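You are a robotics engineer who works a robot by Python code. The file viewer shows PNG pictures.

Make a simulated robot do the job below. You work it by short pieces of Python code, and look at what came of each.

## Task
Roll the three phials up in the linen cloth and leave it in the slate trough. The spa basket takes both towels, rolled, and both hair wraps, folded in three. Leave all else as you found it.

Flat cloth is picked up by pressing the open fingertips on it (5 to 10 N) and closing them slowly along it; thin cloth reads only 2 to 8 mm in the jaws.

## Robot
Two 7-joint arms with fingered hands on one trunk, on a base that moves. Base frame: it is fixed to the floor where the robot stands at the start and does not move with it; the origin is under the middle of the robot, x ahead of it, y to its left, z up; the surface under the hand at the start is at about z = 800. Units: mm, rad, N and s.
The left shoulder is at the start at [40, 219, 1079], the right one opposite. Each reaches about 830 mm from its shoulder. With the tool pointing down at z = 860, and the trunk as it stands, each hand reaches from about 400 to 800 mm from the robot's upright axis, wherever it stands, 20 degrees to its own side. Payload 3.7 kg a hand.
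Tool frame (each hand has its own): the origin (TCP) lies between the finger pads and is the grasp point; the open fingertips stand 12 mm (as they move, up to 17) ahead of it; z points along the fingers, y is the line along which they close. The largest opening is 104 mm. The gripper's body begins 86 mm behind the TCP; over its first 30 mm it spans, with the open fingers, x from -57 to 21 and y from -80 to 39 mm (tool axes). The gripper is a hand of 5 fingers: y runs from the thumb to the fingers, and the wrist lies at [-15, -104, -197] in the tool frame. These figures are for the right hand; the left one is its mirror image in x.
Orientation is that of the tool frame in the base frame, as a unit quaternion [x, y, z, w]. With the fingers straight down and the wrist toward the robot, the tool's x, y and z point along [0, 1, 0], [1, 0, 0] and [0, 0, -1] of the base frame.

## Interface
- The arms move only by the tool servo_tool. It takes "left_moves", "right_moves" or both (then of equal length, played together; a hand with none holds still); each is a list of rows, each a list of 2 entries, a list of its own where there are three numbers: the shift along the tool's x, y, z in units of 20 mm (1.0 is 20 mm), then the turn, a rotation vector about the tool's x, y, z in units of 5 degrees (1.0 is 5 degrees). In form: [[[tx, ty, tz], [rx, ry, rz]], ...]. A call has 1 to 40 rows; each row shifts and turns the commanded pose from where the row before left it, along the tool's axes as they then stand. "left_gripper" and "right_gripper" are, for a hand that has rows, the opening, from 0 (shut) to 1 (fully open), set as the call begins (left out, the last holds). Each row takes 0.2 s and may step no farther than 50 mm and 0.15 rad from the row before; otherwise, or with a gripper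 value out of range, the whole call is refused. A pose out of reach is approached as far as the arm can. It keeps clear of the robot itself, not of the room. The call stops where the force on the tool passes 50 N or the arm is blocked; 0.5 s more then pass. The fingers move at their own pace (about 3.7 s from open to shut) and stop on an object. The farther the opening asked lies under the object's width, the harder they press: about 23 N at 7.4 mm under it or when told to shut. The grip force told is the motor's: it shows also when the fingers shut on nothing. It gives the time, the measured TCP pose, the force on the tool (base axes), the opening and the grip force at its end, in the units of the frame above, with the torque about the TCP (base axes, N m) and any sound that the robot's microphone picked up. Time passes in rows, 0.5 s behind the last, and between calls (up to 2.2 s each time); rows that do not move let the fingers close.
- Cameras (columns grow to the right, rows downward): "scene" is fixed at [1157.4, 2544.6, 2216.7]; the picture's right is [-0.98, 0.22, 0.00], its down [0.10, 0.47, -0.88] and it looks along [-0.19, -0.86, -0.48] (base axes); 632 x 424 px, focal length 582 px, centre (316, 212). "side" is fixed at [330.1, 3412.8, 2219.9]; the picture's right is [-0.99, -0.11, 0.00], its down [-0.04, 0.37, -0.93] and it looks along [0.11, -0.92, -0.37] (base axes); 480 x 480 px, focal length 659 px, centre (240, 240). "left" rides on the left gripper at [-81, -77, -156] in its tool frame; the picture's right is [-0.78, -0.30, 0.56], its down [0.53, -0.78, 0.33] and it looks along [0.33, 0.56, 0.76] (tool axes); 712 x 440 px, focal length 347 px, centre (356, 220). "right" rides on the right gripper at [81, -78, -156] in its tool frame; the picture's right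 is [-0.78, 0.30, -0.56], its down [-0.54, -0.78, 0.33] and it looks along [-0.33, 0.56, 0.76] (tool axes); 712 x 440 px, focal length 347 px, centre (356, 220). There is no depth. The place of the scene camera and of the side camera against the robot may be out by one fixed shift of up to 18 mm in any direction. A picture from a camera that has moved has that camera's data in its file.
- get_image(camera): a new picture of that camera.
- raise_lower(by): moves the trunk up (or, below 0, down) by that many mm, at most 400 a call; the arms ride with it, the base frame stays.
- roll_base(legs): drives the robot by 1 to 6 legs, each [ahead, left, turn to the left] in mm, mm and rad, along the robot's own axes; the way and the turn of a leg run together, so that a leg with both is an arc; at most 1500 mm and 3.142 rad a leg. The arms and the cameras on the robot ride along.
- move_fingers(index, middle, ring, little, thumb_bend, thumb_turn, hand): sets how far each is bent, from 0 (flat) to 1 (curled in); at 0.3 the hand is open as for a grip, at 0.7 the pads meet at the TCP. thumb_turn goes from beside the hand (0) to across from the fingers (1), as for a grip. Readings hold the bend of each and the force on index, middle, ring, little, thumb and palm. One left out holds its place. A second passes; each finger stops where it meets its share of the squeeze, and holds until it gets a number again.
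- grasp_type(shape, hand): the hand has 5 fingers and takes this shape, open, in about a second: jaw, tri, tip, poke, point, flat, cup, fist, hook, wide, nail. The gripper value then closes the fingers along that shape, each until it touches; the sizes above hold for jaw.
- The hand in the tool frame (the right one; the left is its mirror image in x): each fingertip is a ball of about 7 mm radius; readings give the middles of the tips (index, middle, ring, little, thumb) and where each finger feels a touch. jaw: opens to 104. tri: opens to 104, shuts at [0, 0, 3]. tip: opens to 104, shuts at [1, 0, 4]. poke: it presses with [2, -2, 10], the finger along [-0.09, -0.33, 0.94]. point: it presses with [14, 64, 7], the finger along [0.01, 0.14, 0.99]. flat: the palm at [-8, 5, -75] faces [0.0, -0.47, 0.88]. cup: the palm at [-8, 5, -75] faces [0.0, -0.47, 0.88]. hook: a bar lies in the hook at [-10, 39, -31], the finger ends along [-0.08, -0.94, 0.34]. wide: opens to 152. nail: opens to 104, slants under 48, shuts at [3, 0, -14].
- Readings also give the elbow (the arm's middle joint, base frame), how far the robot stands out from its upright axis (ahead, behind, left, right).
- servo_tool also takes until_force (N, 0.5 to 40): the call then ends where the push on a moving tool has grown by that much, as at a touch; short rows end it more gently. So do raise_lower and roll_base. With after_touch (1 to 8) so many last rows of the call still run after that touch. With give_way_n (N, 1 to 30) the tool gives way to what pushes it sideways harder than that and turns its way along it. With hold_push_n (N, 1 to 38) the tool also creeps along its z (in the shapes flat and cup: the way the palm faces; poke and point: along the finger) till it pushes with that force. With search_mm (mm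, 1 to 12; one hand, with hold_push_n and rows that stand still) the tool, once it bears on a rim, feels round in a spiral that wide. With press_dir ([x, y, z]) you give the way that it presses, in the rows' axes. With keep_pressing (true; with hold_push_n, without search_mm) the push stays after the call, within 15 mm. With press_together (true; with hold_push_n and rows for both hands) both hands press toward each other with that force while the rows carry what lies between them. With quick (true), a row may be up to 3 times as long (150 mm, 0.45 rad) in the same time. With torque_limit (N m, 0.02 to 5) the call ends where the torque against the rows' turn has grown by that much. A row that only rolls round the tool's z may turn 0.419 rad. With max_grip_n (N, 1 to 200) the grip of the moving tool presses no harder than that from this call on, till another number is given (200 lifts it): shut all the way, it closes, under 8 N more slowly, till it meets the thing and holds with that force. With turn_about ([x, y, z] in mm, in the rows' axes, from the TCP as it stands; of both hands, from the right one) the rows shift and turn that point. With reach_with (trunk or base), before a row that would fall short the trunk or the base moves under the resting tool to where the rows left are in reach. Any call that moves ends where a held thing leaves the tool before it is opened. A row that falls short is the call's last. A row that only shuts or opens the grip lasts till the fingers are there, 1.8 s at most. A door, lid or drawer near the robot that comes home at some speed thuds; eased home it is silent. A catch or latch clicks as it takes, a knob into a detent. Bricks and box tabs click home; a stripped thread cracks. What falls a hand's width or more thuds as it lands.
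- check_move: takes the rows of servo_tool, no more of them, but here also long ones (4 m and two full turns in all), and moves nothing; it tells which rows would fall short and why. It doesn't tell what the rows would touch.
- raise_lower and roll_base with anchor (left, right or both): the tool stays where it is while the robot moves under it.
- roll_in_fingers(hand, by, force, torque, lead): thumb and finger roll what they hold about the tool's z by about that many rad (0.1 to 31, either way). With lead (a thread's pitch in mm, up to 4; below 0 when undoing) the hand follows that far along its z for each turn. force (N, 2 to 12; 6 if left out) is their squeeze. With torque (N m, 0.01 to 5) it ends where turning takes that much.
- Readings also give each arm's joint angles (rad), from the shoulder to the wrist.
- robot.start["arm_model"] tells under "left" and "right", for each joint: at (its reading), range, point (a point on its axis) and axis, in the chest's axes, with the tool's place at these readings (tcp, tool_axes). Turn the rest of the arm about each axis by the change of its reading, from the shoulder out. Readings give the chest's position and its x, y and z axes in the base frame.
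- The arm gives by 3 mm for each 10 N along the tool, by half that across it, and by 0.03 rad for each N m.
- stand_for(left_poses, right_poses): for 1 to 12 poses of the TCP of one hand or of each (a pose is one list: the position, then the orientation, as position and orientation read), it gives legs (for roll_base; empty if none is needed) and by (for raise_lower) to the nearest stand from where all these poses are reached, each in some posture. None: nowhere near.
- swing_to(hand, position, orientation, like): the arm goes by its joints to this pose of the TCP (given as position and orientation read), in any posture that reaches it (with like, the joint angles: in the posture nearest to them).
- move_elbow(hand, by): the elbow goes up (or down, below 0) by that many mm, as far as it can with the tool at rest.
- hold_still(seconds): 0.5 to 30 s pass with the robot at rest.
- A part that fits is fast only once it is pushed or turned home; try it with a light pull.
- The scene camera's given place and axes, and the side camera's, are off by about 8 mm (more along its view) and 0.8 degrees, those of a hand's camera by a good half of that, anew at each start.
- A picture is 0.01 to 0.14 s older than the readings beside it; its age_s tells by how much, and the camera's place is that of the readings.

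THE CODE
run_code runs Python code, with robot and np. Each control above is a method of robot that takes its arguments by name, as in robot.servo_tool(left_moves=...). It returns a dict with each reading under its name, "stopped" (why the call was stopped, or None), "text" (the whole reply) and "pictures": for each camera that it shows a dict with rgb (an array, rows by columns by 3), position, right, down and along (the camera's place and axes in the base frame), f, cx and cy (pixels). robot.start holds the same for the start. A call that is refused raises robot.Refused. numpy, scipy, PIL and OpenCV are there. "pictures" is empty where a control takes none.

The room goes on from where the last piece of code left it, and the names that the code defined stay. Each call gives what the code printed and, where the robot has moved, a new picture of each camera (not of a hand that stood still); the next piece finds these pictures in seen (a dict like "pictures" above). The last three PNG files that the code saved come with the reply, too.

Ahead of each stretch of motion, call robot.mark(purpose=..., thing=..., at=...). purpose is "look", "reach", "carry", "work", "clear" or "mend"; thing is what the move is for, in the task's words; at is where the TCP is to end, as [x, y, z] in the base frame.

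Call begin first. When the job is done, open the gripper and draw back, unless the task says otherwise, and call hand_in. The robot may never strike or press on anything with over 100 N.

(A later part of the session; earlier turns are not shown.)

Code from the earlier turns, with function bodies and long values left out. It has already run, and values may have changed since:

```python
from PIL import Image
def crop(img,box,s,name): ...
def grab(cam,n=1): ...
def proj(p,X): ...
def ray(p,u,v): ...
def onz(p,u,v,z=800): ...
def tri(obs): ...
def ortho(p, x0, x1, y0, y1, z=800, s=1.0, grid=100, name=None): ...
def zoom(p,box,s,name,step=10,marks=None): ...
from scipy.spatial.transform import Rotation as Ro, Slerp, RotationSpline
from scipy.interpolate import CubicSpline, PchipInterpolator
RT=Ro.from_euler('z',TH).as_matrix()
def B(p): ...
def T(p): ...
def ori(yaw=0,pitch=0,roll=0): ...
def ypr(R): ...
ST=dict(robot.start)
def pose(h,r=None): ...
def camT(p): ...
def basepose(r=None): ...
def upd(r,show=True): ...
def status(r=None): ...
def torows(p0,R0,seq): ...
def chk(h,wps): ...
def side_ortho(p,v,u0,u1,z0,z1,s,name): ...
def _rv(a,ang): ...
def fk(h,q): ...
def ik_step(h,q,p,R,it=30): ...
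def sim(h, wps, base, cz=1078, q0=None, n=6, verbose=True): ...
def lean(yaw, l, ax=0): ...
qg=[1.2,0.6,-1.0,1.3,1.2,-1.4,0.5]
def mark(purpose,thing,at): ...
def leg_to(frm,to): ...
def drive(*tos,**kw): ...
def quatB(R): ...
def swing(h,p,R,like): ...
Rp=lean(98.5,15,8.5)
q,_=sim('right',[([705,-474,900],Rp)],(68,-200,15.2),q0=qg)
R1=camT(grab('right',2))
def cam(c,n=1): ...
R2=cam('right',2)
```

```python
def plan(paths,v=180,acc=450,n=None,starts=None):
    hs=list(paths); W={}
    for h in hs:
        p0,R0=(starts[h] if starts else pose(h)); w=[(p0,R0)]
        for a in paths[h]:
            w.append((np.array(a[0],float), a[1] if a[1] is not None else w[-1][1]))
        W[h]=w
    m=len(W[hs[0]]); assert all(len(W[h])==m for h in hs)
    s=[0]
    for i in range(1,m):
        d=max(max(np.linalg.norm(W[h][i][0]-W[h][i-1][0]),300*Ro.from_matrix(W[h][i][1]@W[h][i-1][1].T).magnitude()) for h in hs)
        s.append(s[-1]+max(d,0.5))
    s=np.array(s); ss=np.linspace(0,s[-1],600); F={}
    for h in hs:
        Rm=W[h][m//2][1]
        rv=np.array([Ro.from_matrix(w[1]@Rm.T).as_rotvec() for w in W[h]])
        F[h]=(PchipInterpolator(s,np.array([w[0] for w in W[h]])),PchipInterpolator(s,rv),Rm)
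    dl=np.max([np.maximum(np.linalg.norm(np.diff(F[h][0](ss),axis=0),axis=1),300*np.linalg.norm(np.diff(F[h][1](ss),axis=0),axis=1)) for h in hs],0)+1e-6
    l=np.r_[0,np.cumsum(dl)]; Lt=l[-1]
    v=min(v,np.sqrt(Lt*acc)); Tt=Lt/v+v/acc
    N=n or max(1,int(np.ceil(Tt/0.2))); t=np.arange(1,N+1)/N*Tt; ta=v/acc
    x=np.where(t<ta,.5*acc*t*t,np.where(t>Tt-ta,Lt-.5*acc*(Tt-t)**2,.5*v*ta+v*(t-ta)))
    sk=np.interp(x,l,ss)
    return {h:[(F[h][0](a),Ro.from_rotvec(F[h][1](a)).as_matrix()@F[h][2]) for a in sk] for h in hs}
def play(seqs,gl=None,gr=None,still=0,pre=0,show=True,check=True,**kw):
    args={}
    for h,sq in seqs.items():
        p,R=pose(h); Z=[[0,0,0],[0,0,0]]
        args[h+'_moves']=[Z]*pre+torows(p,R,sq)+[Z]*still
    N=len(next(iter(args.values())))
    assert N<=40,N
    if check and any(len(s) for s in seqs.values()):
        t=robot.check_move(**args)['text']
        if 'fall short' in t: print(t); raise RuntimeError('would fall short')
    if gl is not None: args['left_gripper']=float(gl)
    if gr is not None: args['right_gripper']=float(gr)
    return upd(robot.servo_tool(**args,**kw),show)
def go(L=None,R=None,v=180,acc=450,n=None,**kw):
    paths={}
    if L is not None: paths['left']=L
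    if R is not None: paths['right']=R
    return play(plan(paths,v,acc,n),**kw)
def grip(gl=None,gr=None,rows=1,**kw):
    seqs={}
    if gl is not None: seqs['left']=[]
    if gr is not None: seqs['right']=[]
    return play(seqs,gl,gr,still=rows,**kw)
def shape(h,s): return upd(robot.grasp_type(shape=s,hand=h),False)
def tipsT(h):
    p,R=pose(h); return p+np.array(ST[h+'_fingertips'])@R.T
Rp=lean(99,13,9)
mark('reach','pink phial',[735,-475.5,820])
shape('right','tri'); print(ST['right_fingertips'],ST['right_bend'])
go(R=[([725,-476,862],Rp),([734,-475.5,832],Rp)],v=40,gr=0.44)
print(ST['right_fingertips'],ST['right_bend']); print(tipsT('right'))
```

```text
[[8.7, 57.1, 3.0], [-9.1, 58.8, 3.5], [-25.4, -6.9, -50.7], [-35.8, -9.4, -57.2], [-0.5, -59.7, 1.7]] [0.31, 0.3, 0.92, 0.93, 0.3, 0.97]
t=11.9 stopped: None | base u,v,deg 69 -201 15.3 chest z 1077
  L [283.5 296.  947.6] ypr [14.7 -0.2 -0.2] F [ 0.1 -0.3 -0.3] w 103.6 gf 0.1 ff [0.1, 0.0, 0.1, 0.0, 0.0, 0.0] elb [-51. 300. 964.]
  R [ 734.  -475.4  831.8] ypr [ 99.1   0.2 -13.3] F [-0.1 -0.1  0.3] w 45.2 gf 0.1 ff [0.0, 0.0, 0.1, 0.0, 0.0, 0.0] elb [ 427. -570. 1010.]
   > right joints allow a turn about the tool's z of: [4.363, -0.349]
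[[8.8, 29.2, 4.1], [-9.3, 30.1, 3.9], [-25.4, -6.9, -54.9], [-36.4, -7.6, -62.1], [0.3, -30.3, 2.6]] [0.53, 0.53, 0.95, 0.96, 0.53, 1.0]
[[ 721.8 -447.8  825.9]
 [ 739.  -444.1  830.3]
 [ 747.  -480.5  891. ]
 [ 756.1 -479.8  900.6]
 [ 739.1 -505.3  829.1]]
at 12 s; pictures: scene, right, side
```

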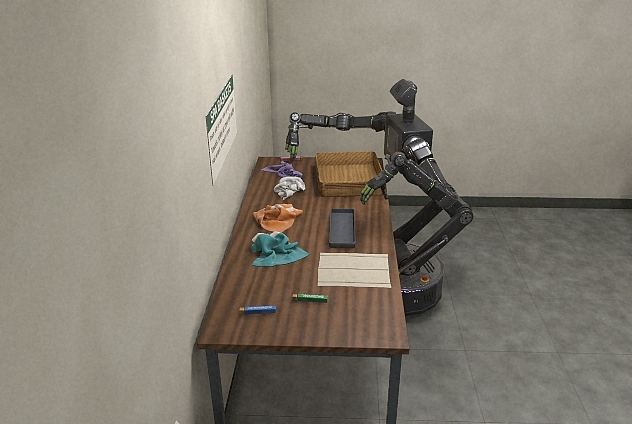

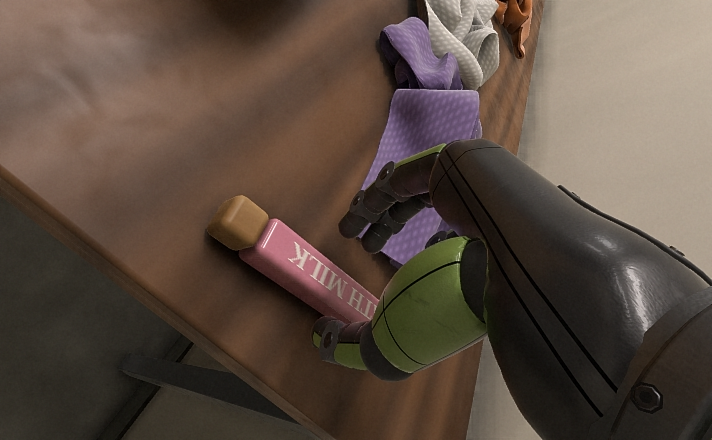

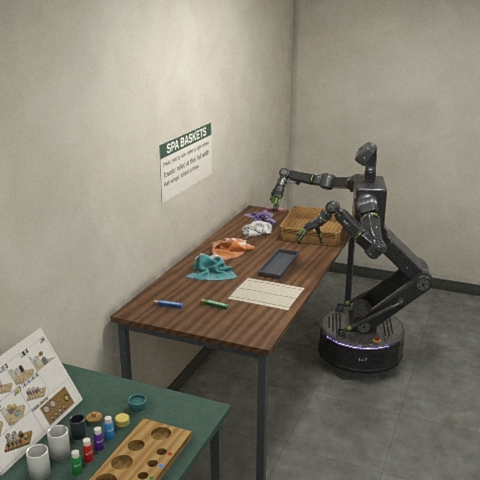

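```python
R3=cam('right')
go(R=[([735,-475.5,806],Rp)],v=20,until_force=2)
print(tipsT('right'))
p,R=pose('right')
go(R=[(p+[0,0,2.5],Rp)],n=1,still=7,gr=0.0,max_grip_n=12)
print(tipsT('right'))
```

```text
t=13.8 stopped: stopped in row 7 (right hand): the force on the tool changed by as much as was asked; the commanded pose now lies on the row's line, as far along as the tool got | base u,v,deg 69 -201 15.3 chest z 1077
  L [283.5 296.1 947.5] ypr [14.7 -0.2 -0.2] F [ 0.3 -0.  -0.3] w 103.6 gf 0.0 ff [0.0, 0.0, 0.0, 0.1, 0.1, 0.0] elb [-51. 300. 964.]
  R [ 734.6 -474.8  814. ] ypr [ 98.8   0.1 -12.6] F [-0.2  0.   0.5] w 45.2 gf 0.1 ff [0.2, 0.0, 0.0, 0.1, 0.1, 0.0] elb [ 429. -565. 1004.]
   > right joints allow a turn about the tool's z of: [4.363, -0.349]
   > stopped in row 7 (right hand): the force on the tool changed by as much as was asked; the commanded pose now lies on the row's line, as far along as the tool got
[[ 722.5 -447.1  808.1]
 [ 739.8 -443.6  812.3]
 [ 748.2 -479.8  873.1]
 [ 757.4 -479.2  882.5]
 [ 739.5 -504.7  811.3]]
t=15.9 stopped: None | base u,v,deg 69 -201 15.3 chest z 1077
  L [283.5 296.1 947.5] ypr [14.7 -0.2 -0.2] F [ 0.3 -0.1 -0.3] w 103.6 gf 0.0 ff [0.1, 0.0, 0.0, 0.0, 0.0, 0.1] elb [-51. 300. 964.]
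  R [ 734.3 -475.   816.1] ypr [ 98.9   0.  -13.2] F [-0.2  0.   0.2] w 18.5 gf 12.0 ff [5.2, 6.6, 0.1, 0.1, 11.7, 0.1] elb [ 427. -567. 1003.]
   > right joints allow a turn about the tool's z of: [4.363, -0.349]
[[ 723.8 -461.8  811.7]
 [ 742.1 -458.1  814.1]
 [ 745.6 -480.7  881.3]
 [ 754.3 -478.5  890. ]
 [ 737.5 -492.5  812.8]]
at 16 s; pictures: scene, right, side
```

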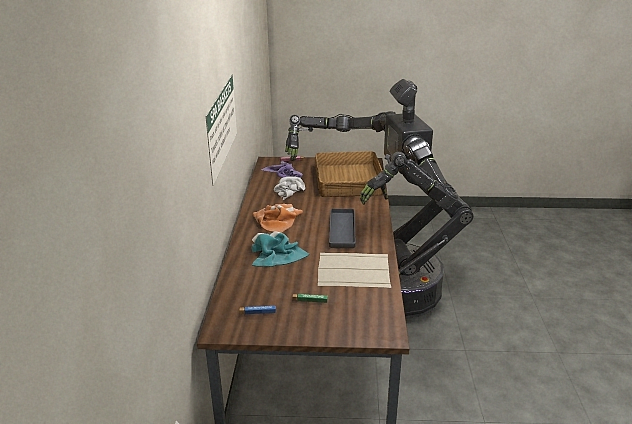

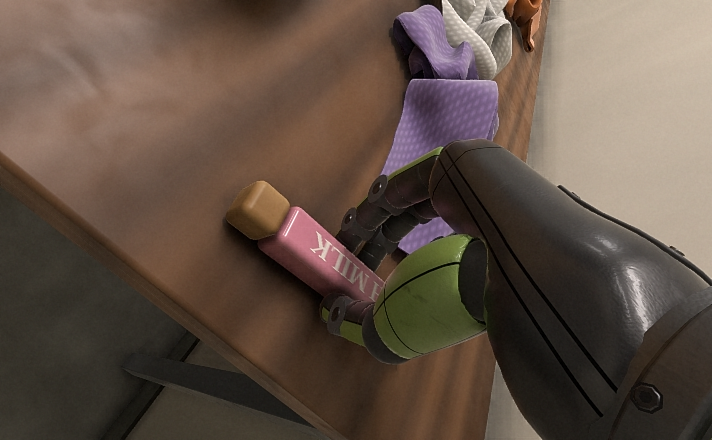

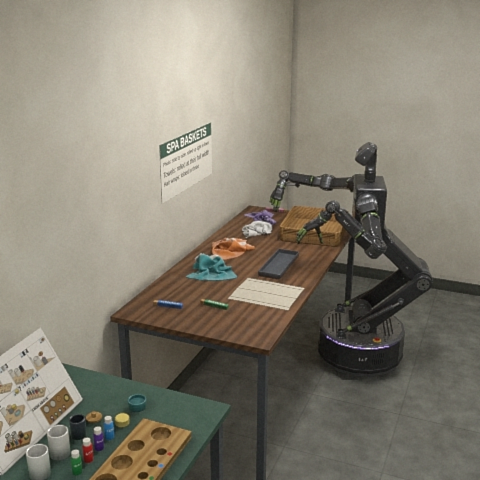

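```python
ZT=801
def rel(p,R,bfrom,bto):
    # pose that the hand must have at stand bfrom to arrive at (p,R) at stand bto
    Ra=Ro.from_euler('z',bfrom[2]-bto[2],degrees=True).as_matrix()
    return Ra@(np.array(p,float)-[bto[0],bto[1],0])+[bfrom[0],bfrom[1],0], Ra@R
def bnow():
    b=basepose(); return (b[0],b[1],np.degrees(b[2]))
BG=(70,795,-12)
Rpl=lean(86,13,-4)
p,R=rel([550,850,935],Rpl,bnow(),BG); print(p,ypr(R))
sim('right',[([730,-470,900],Rp),(p,R)],bnow())
qL=[1.2,0.6,-1.0,1.3,1.2,-1.4,0.0]
sim('left',[([720,980,900],lean(-84,13,6)),([750,983,817],lean(-84,13,6)),([559,940,818],lean(-94,13,-4)),([559,900,818],lean(-94,0,-4))],BG,q0=qL)
mark('carry','pink phial',[550,850,935])
go(R=[([728,-470,880],Rp),([660,-330,935],lean(104,13,14)),(p,R)],v=220)
drive(BG)
```

```text
[470.8  67.4 935. ] [113.3  -0.  -13. ]
  err 0 0.00 q [ 1.34  0.9  -0.94  0.79  1.8  -1.61 -1.65] margin 0.39 j6 elbow [ 428. -579. 1042.] wrist [ 717. -578. 1096.]
  err 0 0.00 q [ 1.46  0.06 -1.25  1.43  1.48 -1.19 -0.46] margin 0.46 j2 elbow [ 471. -322. 1049.] wrist [ 485.  -40. 1131.]
  err 0 0.00 q [ 1.23  0.83 -0.87  1.16  1.63 -1.37 -1.12] margin 0.63 j6 elbow [ 412. 1173. 1016.] wrist [ 680. 1081. 1096.]
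  err 0 0.00 q [ 1.16  0.72 -0.9   0.9   1.64 -1.26 -1.34] margin 0.75 j6 elbow [ 423. 1144.  992.] wrist [ 710. 1084. 1013.]
  err 0 0.00 q [ 0.84  1.14 -0.88  1.88  1.66 -1.08 -0.95] margin 0.63 j4 elbow [ 327. 1251.  992.] wrist [ 537. 1046. 1014.]
  err 0 0.00 q [ 0.98  0.95 -0.95  1.7   1.72 -1.27 -0.84] margin 0.73 j6 elbow [ 372. 1206.  978.] wrist [ 581. 1003. 1015.]
t=20.0 stopped: None | base u,v,deg 69 -201 15.3 chest z 1077
  L [283.5 296.7 947. ] ypr [14.7 -0.3 -0.2] F [ 0.3 -0.  -0.2] w 103.6 gf 0.1 ff [0.0, 0.0, 0.0, 0.0, 0.0, 0.0] elb [-51. 300. 965.]
  R [470.4  68.3 932. ] ypr [113.4  -0.4 -12.5] F [-0.3 -0.1 -0.5] w 18.2 gf 11.7 ff [4.8, 7.0, 0.0, 0.0, 11.8, 0.0] elb [ 467. -312. 1022.]
   > right joints allow a turn about the tool's z of: [2.443, -1.222]
t=25.9 stopped: None | base u,v,deg 72 806 -11.9 chest z 1077
  L [ 488.2 1152.8  947. ] ypr [-12.5  -0.3  -0.2] F [ 0.2 -0.  -0.3] w 103.6 gf 0.0 ff [0.0, 0.0, 0.0, 0.0, 0.0, 0.0] elb [ 193. 1308.  965.]
  R [549.7 863.7 932.3] ypr [ 86.2  -0.5 -12.6] F [-0.1  0.4 -0.8] w 18.2 gf 12.0 ff [4.4, 7.2, 0.0, 0.0, 11.6, 0.0] elb [ 372.  526. 1022.]
at 26 s; pictures: scene, right, left, side
```

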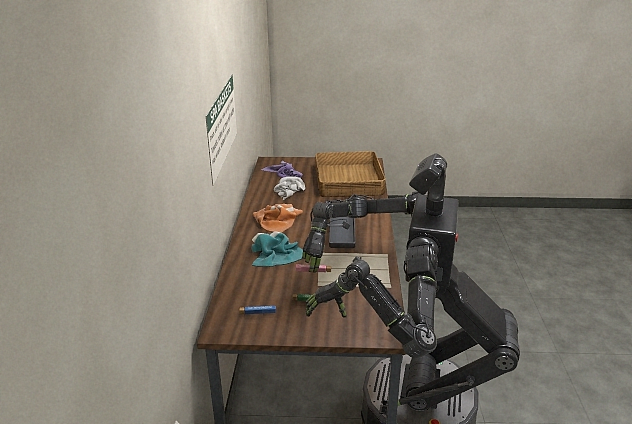

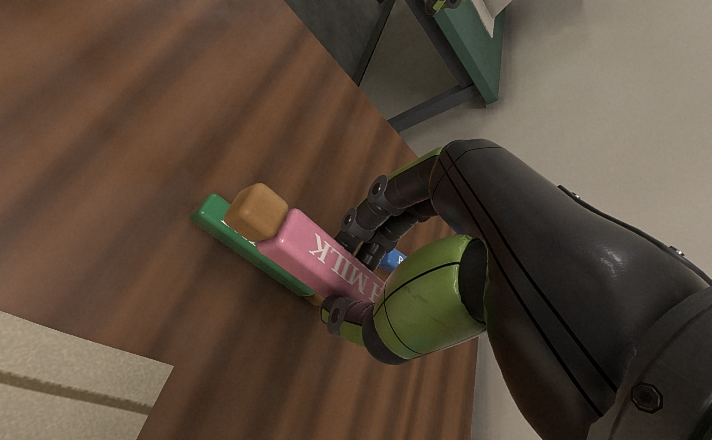

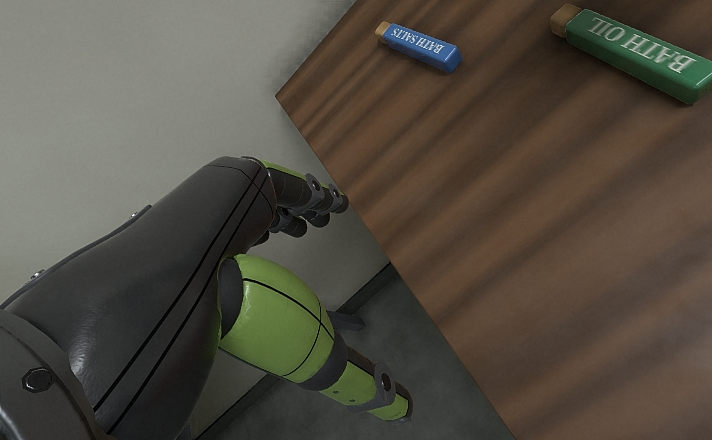

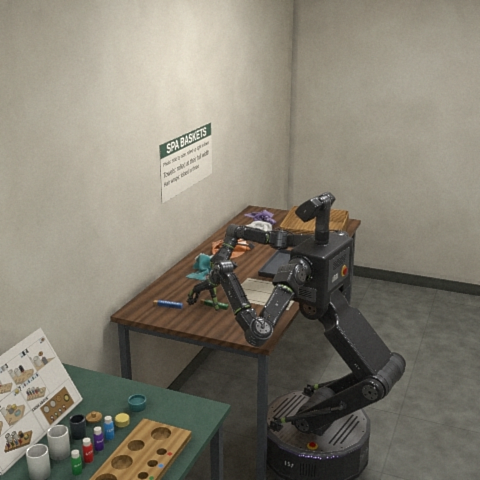

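```python
L3=cam('left',2); R4=cam('right',2)
ortho(L3,440,880,820,1060,821,3,grid=20,name='a.png')
ortho(R4,420,700,760,980,821,4,grid=20,name='b.png')
print(onz(R4,173.5,366.5,803))
```

```text
[527.8 804.1 803. ]
at 26 s; pictures: a.png, b.png
```

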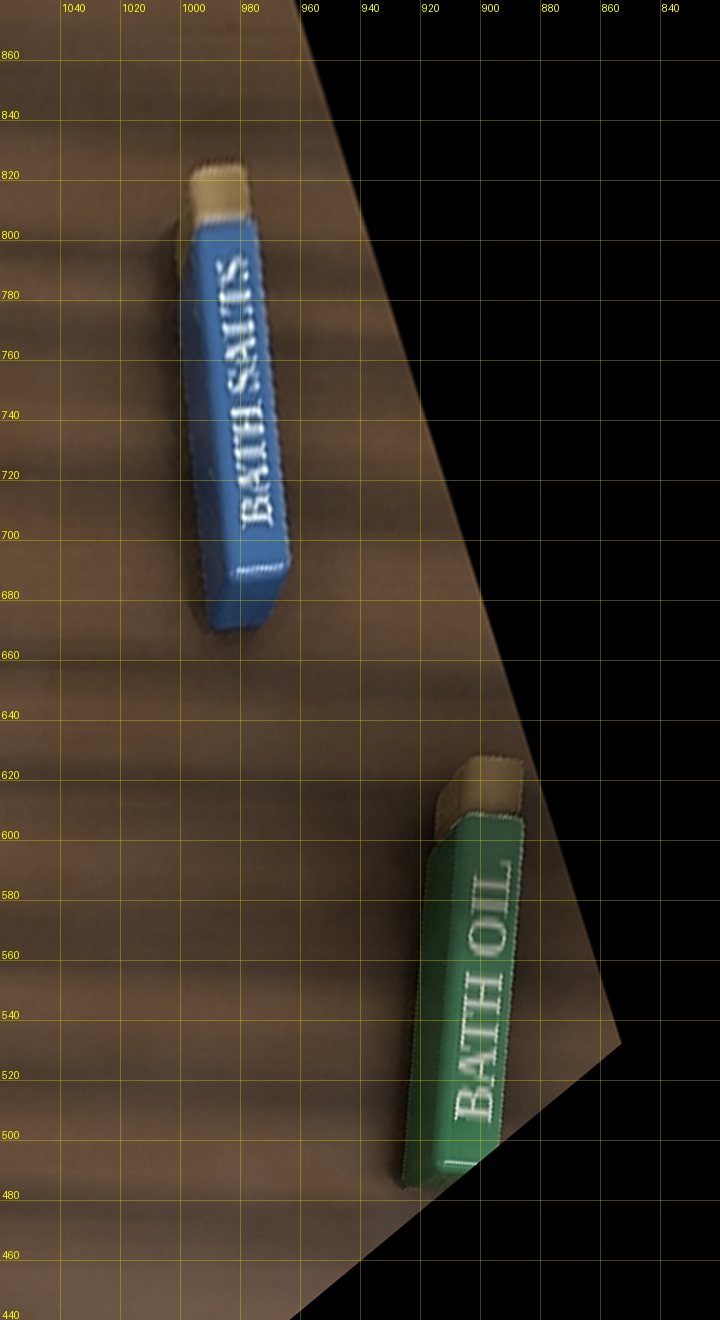

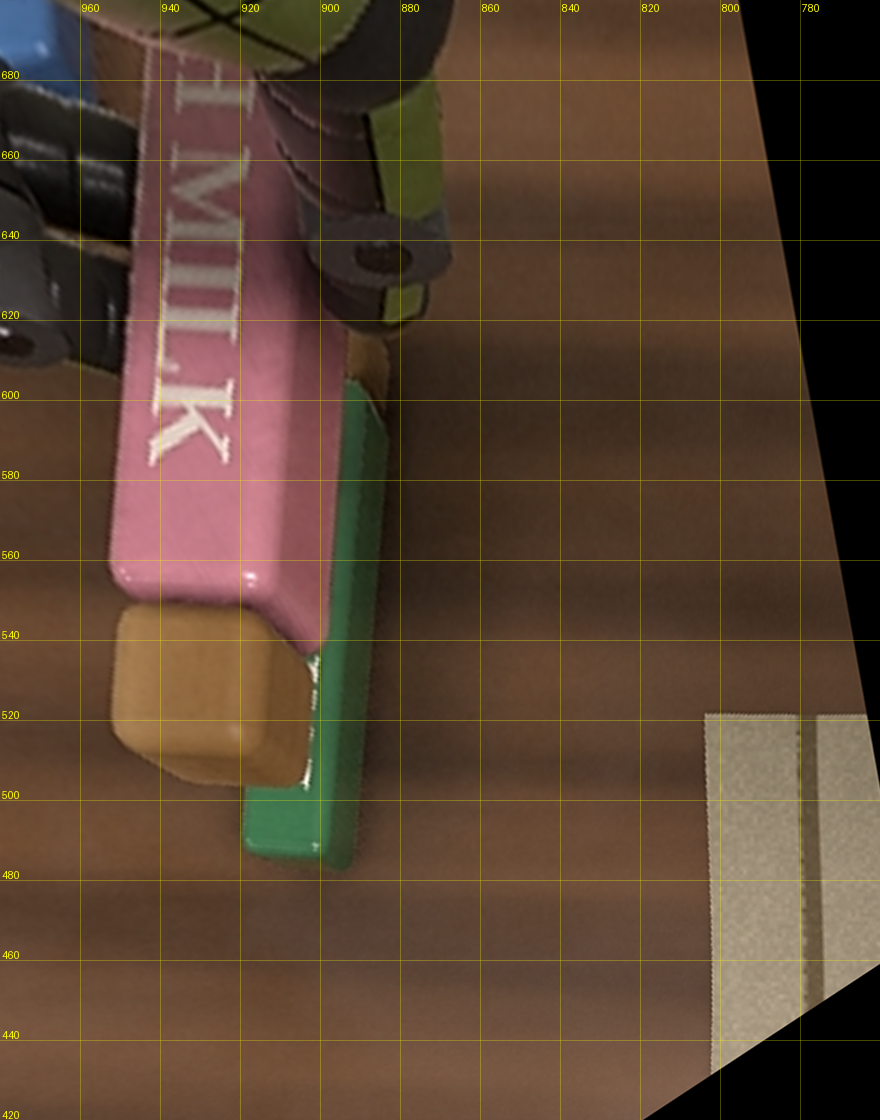

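```python
CMD={h:pose(h) for h in('left','right')}
def cmd(h):
    p,R=pose(h); pc,Rc=CMD[h]
    F=np.linalg.norm(ST[h+'_force'])
    if np.linalg.norm(p-pc)>3+0.5*F or Ro.from_matrix(R@Rc.T).magnitude()>0.03+0.006*F:
        print('  (cmd of %s reset: off by'%h,pc-p,'%.3f rad)'%Ro.from_matrix(R@Rc.T).magnitude()); CMD[h]=(p,R)
    return CMD[h]
import re
def play(seqs,gl=None,gr=None,still=0,pre=0,show=True,check=True,**kw):
    args={}; st={}
    for h,sq in seqs.items():
        p,R=st[h]=cmd(h); Z=[[0,0,0],[0,0,0]]
        args[h+'_moves']=[Z]*pre+torows(p,R,sq)+[Z]*still
    N=len(next(iter(args.values())))
    assert N<=40,N
    if check and any(len(s) for s in seqs.values()):
        t=robot.check_move(**args)['text']
        if 'fall short' in t: print(t); raise RuntimeError('would fall short')
    if gl is not None: args['left_gripper']=float(gl)
    if gr is not None: args['right_gripper']=float(gr)
    r=upd(robot.servo_tool(**args,**kw),show)
    for h,sq in seqs.items():
        if r.get('stopped') or 'hold_push_n' in kw or 'give_way_n' in kw:
            p,R=pose(h); full=[st[h]]+list(sq)
            Rs=[x[1] for x in full]; k=int(np.argmin([Ro.from_matrix(R@x.T).magnitude() for x in Rs]))
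            Rc=Rs[k] if all(Ro.from_matrix(Rs[0]@x.T).magnitude()<1e-6 for x in Rs) else (Rs[-1] if not r.get('stopped') else R)
            F=T(ST[h+'_force']); CMD[h]=(p-(0.3*F if 'hold_push_n' in kw else 0),Rc)
        elif len(sq): CMD[h]=sq[-1]
    return r
def go(L=None,R=None,v=180,acc=450,n=None,**kw):
    paths={}
    if L is not None: paths['left']=L
    if R is not None: paths['right']=R
    return play(plan(paths,v,acc,n,starts={h:cmd(h) for h in paths}),**kw)
def swing(h,p,R,like,show=True):
    r=upd(robot.swing_to(hand=h,position=B(p).tolist(),orientation=quatB(R),like=[float(x) for x in like]),show); CMD[h]=(np.array(p,float),R); return r
def drive(*tos,show=True,**kw):
    f=basepose(); legs=[]; b0=bnow()
    for t in tos: legs.append(leg_to(f,t)); f=(t[0],t[1],np.radians(t[2]))
    r=upd(robot.roll_base(legs=legs,**kw),show)
    for h in CMD:
        if kw.get('anchor') not in (h,'both'): CMD[h]=rel(*CMD[h],bnow(),b0)
    return r
def lift_trunk(by,show=True,**kw):
    z=ST['chest position'][2]; r=upd(robot.raise_lower(by=by,**kw),show)
    for h in CMD:
        if kw.get('anchor') not in (h,'both'): CMD[h]=(CMD[h][0]+[0,0,ST['chest position'][2]-z],CMD[h][1])
    return r
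Rb=lean(-84.7,9,5.3)
q,_=sim('left',[([740,980,900],Rb)],bnow(),q0=qL)
mark('reach','blue phial',[757,981,816])
swing('left',[740,980,900],Rb,q,False)
shape('left','wide')
print(ST['left_fingertips'])
Rpl=lean(85.7,13,-4.3)
mark('carry','pink phial',[557,859.5,816])
go(L=[([750,981,860],Rb),([756,981,836],Rb)],R=[([556,859.5,860],Rpl),([557,859.5,830],Rpl)],v=45,gl=0.36)
print(ST['left_fingertips']); print(tipsT('left'))
```

```text
err 0 0.00 q [ 1.32  0.7  -0.9   0.93  1.64 -1.45 -1.19] margin 0.56 j6 elbow [ 437. 1149. 1028.] wrist [ 714. 1083. 1097.]
[[-6.3, 81.9, -14.1], [10.8, 82.0, -12.9], [28.1, 81.2, -13.9], [43.6, 72.9, -30.9], [0.7, -82.9, -15.4]]
t=34.6 stopped: None | base u,v,deg 72 806 -11.9 chest z 1077
  L [755.8 980.8 836.4] ypr [-84.5   0.1   8.9] F [ 0.3 -0.2  0.1] w 54.5 gf 0.0 ff [0.0, 0.0, 0.0, 0.0, 0.1, 0.0] elb [ 440. 1132. 1000.]
  R [556.1 858.8 830.7] ypr [ 85.7   0.  -13.1] F [-0.2  0.3 -0.4] w 18.2 gf 12.5 ff [3.3, 8.7, 0.0, 0.1, 12.2, 0.1] elb [354. 519. 964.]
   > left joints allow a turn about the tool's z of: [0.175, -3.316]
   > right joints allow a turn about the tool's z of: [2.094, -1.222]
[[-6.2, 34.5, 4.3], [11.6, 35.0, 3.5], [27.4, 35.4, 0.2], [44.1, 37.2, -12.4], [-0.7, -34.9, 3.4]]
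[[ 753.7  945.9  831.2]
 [ 771.1  947.1  834.8]
 [ 786.2  948.1  840.5]
 [ 800.9  947.8  855.5]
 [ 752.3 1015.5  832.9]]
at 35 s; pictures: scene, right, left, side
```

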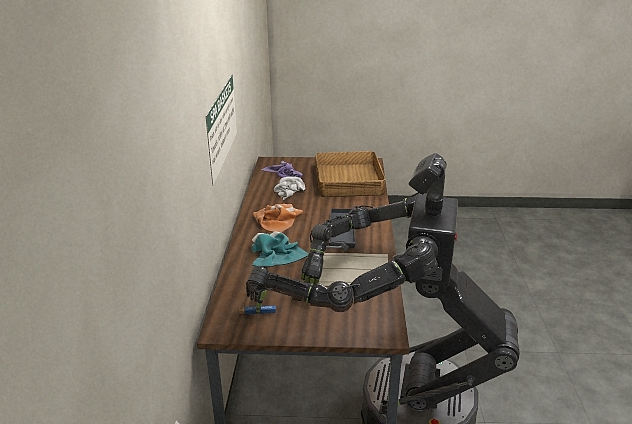

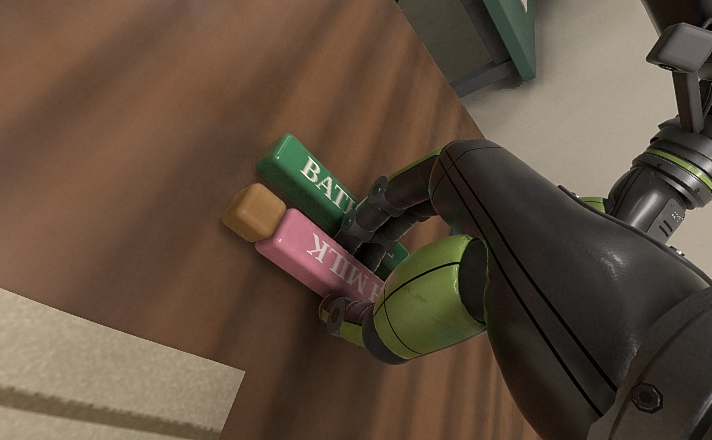

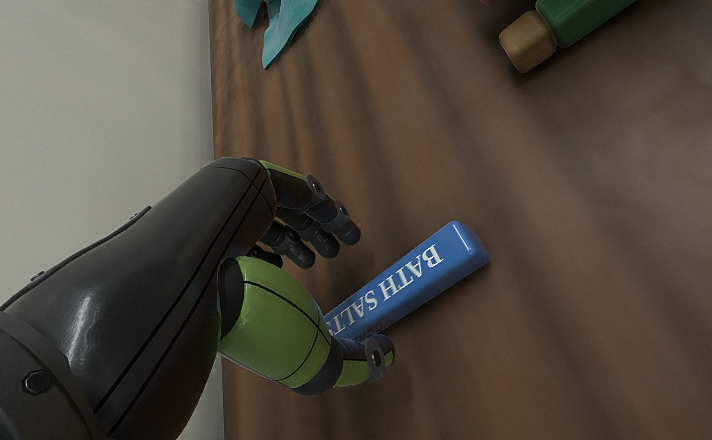

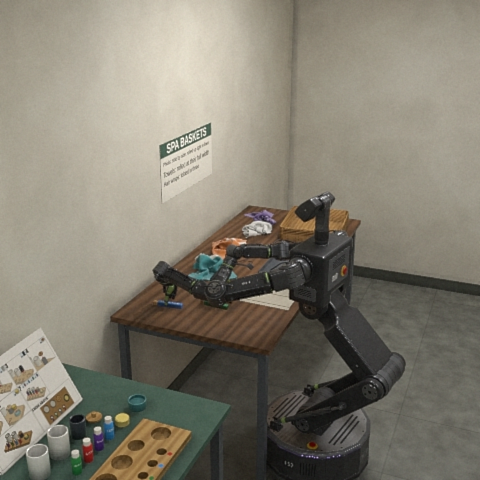

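```python
L4=cam('left'); ortho(L4,660,860,920,1040,822,5,grid=20,name='a.png')
go(L=[([757,981,815],Rb)],R=[([557,859.5,815.5],Rpl)],v=30)
grip(gl=0,gr=0.255,rows=7,max_grip_n=12)
```

```text
t=35.8 stopped: None | base u,v,deg 72 806 -11.9 chest z 1077
  L [756.6 980.4 818.9] ypr [-84.5   0.6   8.9] F [-0.8 -0.   5.9] w 54.1 gf 0.1 ff [5.8, 0.1, 0.0, 0.0, 0.0, 0.0] elb [ 439. 1128.  993.]
  R [555.7 859.1 816.7] ypr [ 85.8   0.1 -13. ] F [-0.5 -0.7  0.9] w 18.2 gf 12.4 ff [4.2, 8.0, 0.0, 0.0, 12.2, 0.1] elb [352. 520. 957.]
   > left joints allow a turn about the tool's z of: [0.175, -3.316]
   > right joints allow a turn about the tool's z of: [1.92, -1.222]
t=39.0 stopped: None | base u,v,deg 72 806 -11.9 chest z 1077
  L [756.8 979.1 818.7] ypr [-85.    0.6   9. ] F [-0.1 -1.6  5.1] w 23.8 gf 12.2 ff [4.3, 9.0, 0.1, 0.0, 9.1, 0.0] elb [ 441. 1127.  993.]
  R [556.2 858.4 816.4] ypr [ 85.7   0.  -13.1] F [-0.3 -0.4  0.6] w 26.1 gf 0.1 ff [0.0, 0.5, 0.0, 0.1, 0.0, 0.1] elb [352. 520. 957.]
   > left joints allow a turn about the tool's z of: [0.175, -3.316]
   > right joints allow a turn about the tool's z of: [1.92, -1.222]
at 39 s; pictures: scene, right, left, side, a.png
```

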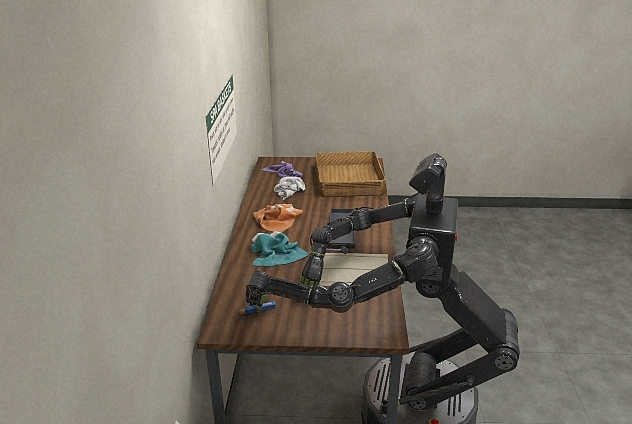

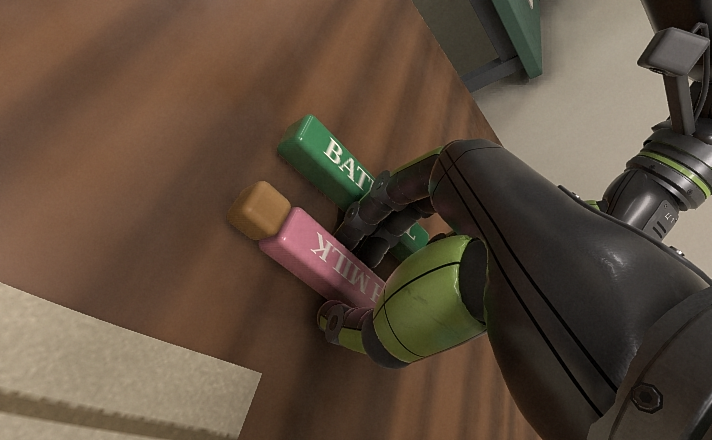

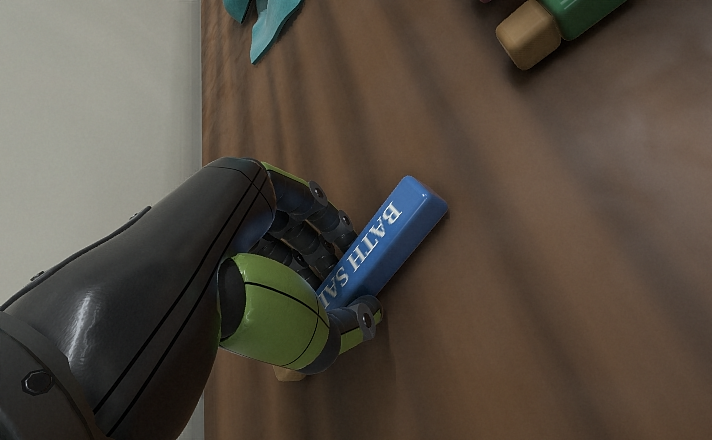

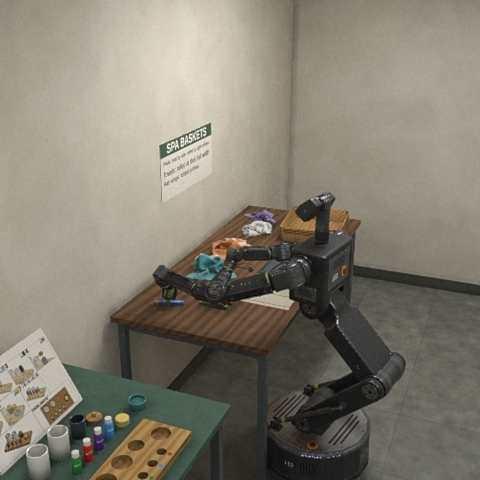

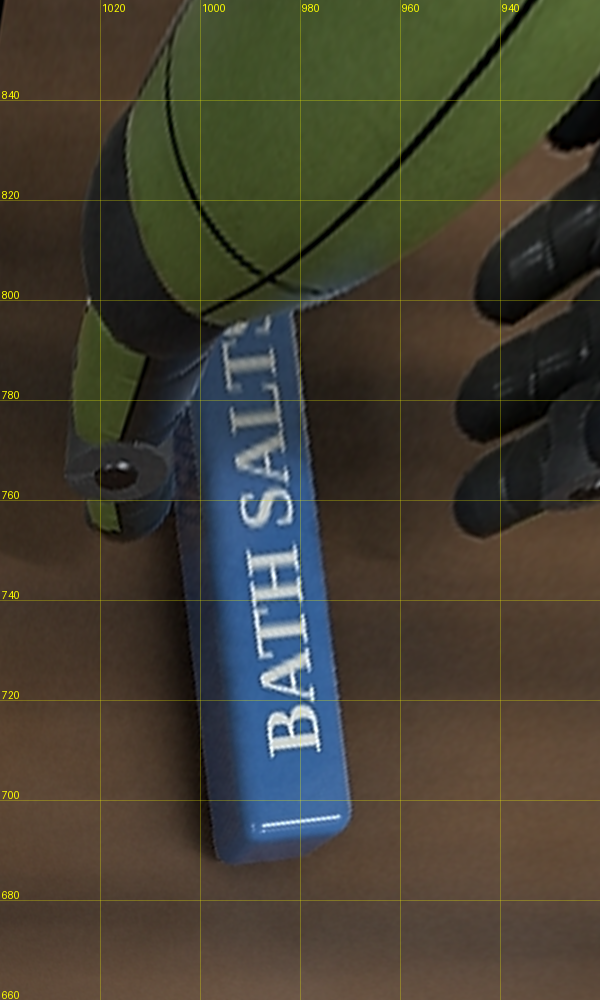

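```python
L5=cam('left'); ortho(L5,660,860,920,1040,827,4,grid=20,name='a.png')
mark('carry','blue phial',[575,950,865])
Rb2=lean(-92,9,-2)
go(L=[([755,981,850],Rb),([680,970,868],lean(-88,9,2)),([575,955,865],Rb2)],
   R=[([555,859.5,865],Rpl),([530,770,910],lean(60,6,-4)),([500,620,920],ori(20))],v=200)
L6=cam('left'); p,R=pose('left')
ortho(L6,460,700,820,1020,p[2]+8,4,grid=20,name='b.png');ortho(L6,460,700,820,1020,827,4,grid=20,name='c.png')
print(ST['left_fingertips'])
```

```text
t=42.1 stopped: None | base u,v,deg 72 806 -11.9 chest z 1077
  L [575.2 954.9 865.6] ypr [-92.    0.    9.1] F [ 0.3 -0.1 -0.6] w 18.5 gf 12.1 ff [0.2, 9.7, 0.9, 0.0, 10.6, 0.0] elb [ 350. 1248.  987.]
  R [498.8 619.1 920.9] ypr [19.9 -0.1  0.2] F [-0.3  0.6  0.2] w 26.4 gf 0.1 ff [0.1, 0.1, 0.1, 0.0, 0.0, 0.0] elb [258. 347. 993.]
   > left joints allow a turn about the tool's z of: [2.618, -3.142]
   > right joints allow a turn about the tool's z of: [2.793, -3.491]
[[-5.5, 20.1, 2.8], [8.7, 16.1, 5.1], [28.0, 14.7, -0.2], [42.0, 17.2, -12.1], [-0.5, -16.8, 3.1]]
at 42 s; pictures: scene, right, left, side, a.png, b.png, c.png
```

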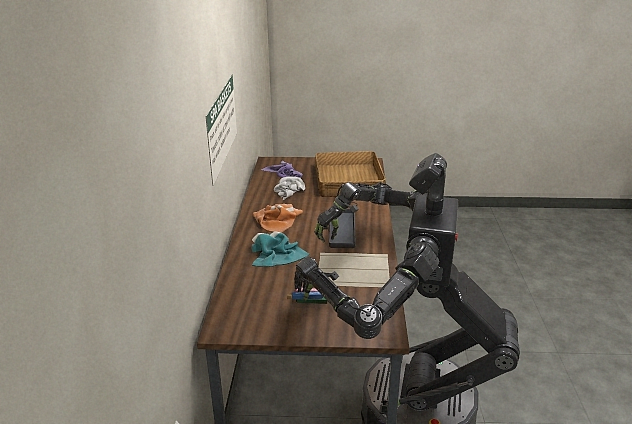

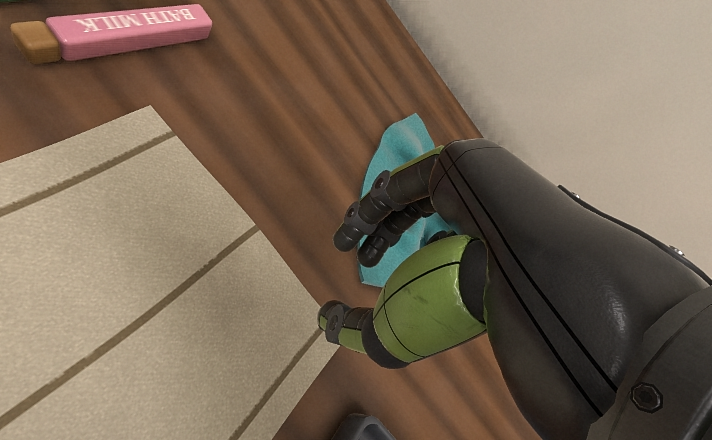

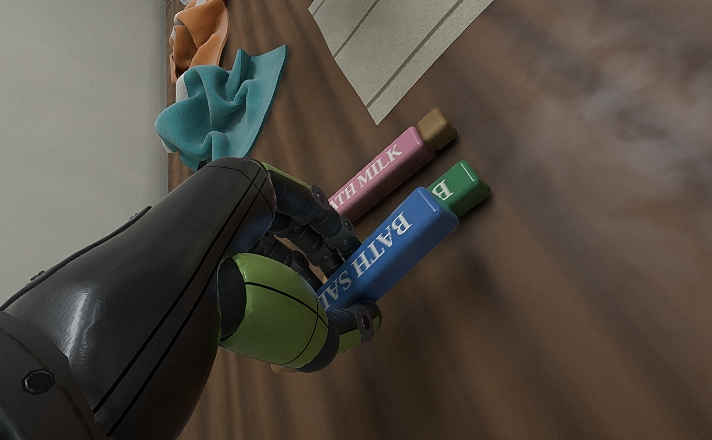

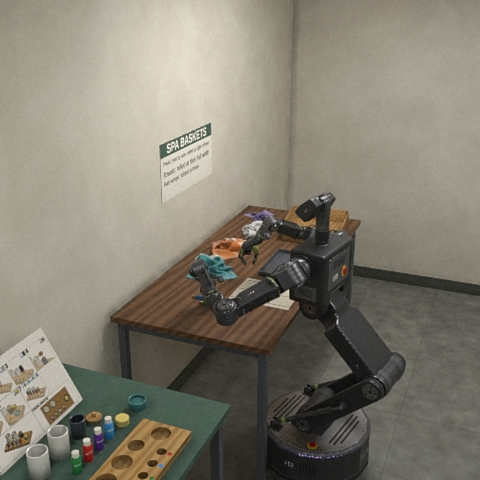

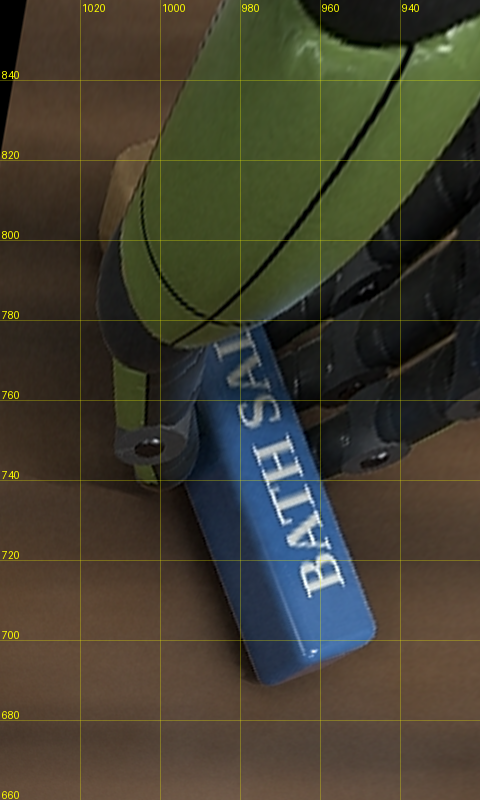

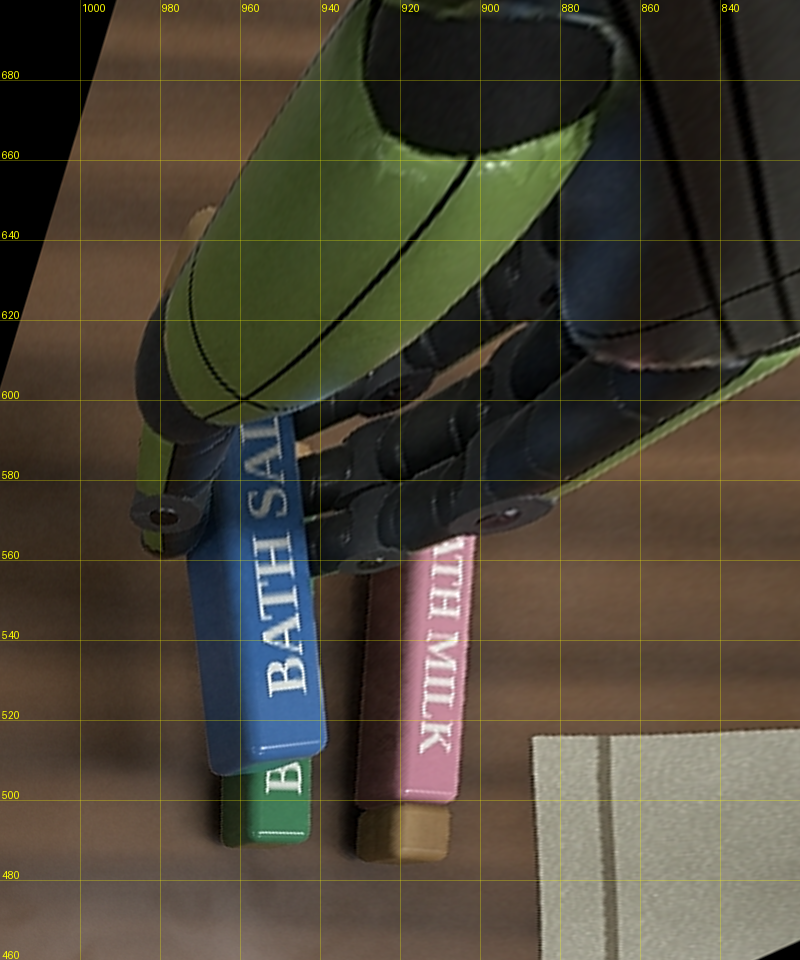

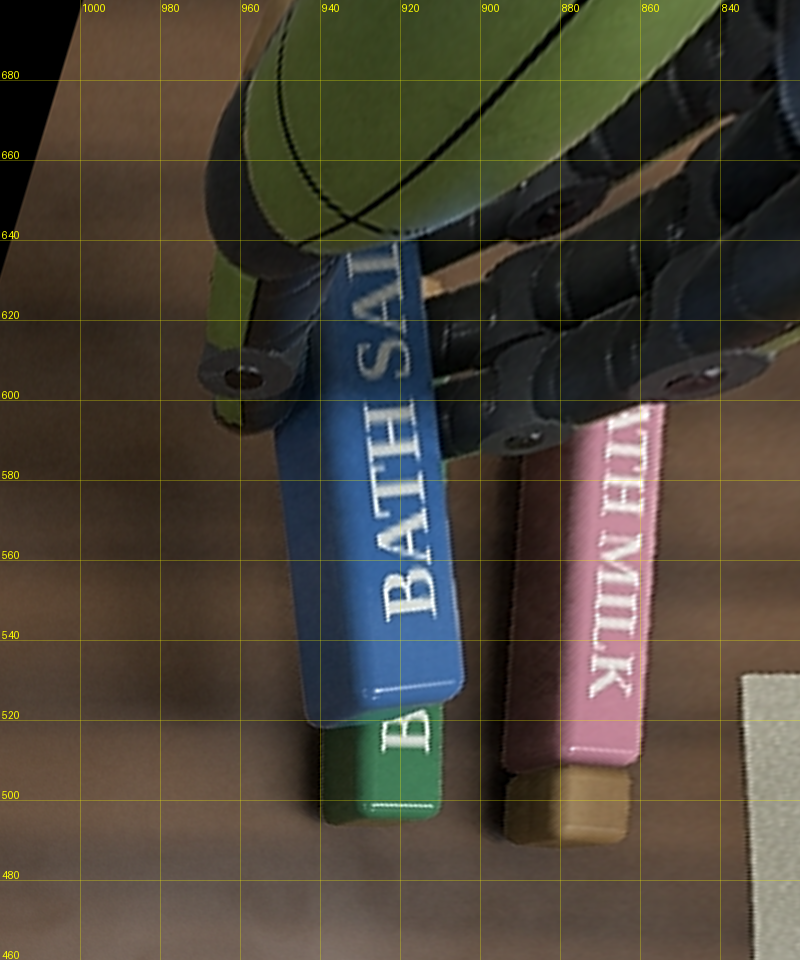

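```python
Rb3=lean(-101,9,-11)
go(L=[([562,963,840],Rb3),([561,963,828],Rb3)],v=90)
go(L=[([561,963,810],Rb3)],v=15,until_force=1.5)
print(tipsT('left'))
grip(gl=0.18,rows=1)
L7=cam('left');ortho(L7,460,700,820,1020,825,4,grid=20,name='a.png')
```

```text
t=43.4 stopped: None | base u,v,deg 72 806 -11.9 chest z 1077
  L [560.6 962.9 828.6] ypr [-101.     0.3    8.7] F [ 0.1 -0.2 -0.8] w 18.5 gf 12.5 ff [0.2, 9.6, 0.8, 0.0, 10.7, 0.0] elb [ 340. 1253.  980.]
  R [499.  619.2 920.9] ypr [20.  -0.2  0.1] F [-0.3  0.3  0.1] w 26.4 gf 0.0 ff [0.1, 0.0, 0.1, 0.0, 0.0, 0.1] elb [258. 348. 994.]
   > left joints allow a turn about the tool's z of: [2.443, -3.316]
t=44.8 stopped: stopped in row 5 (left hand): the force on the tool changed by as much as was asked; the commanded pose now lies on the row's line, as far along as the tool got | base u,v,deg 72 806 -11.9 chest z 1077
  L [560.5 962.7 822.6] ypr [-100.9    0.2    8.8] F [ 0.1 -0.2 -0.8] w 19.5 gf 12.2 ff [0.4, 9.4, 0.3, 0.0, 10.1, 0.0] elb [ 339. 1253.  978.]
  R [499. 619. 921.] ypr [19.9 -0.2  0.1] F [-0.2  0.3  0.4] w 26.4 gf 0.0 ff [0.0, 0.1, 0.0, 0.0, 0.0, 0.1] elb [258. 348. 994.]
   > left joints allow a turn about the tool's z of: [2.443, -3.316]
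   > stopped in row 5 (left hand): the force on the tool changed by as much as was asked; the commanded pose now lies on the row's line, as far along as the tool got
[[551.7 943.9 819.1]
 [568.6 945.8 820.7]
 [585.2 943.9 826.5]
 [596.2 938.4 841. ]
 [563.2 979.2 819.3]]
t=45.7 stopped: None | base u,v,deg 72 806 -11.9 chest z 1077
  L [560.6 963.1 823.1] ypr [-100.9    0.3    8.8] F [ 0.  -0.1  0.2] w 23.4 gf 0.0 ff [0.4, 0.3, 0.0, 0.0, 0.0, 0.1] elb [ 339. 1253.  978.]
  R [499.  619.1 921. ] ypr [19.9 -0.2  0.1] F [-0.1  0.2  0.2] w 26.4 gf 0.1 ff [0.0, 0.0, 0.0, 0.0, 0.0, 0.0] elb [258. 348. 994.]
   > left joints allow a turn about the tool's z of: [2.443, -3.316]
at 46 s; pictures: scene, left, side, a.png
```

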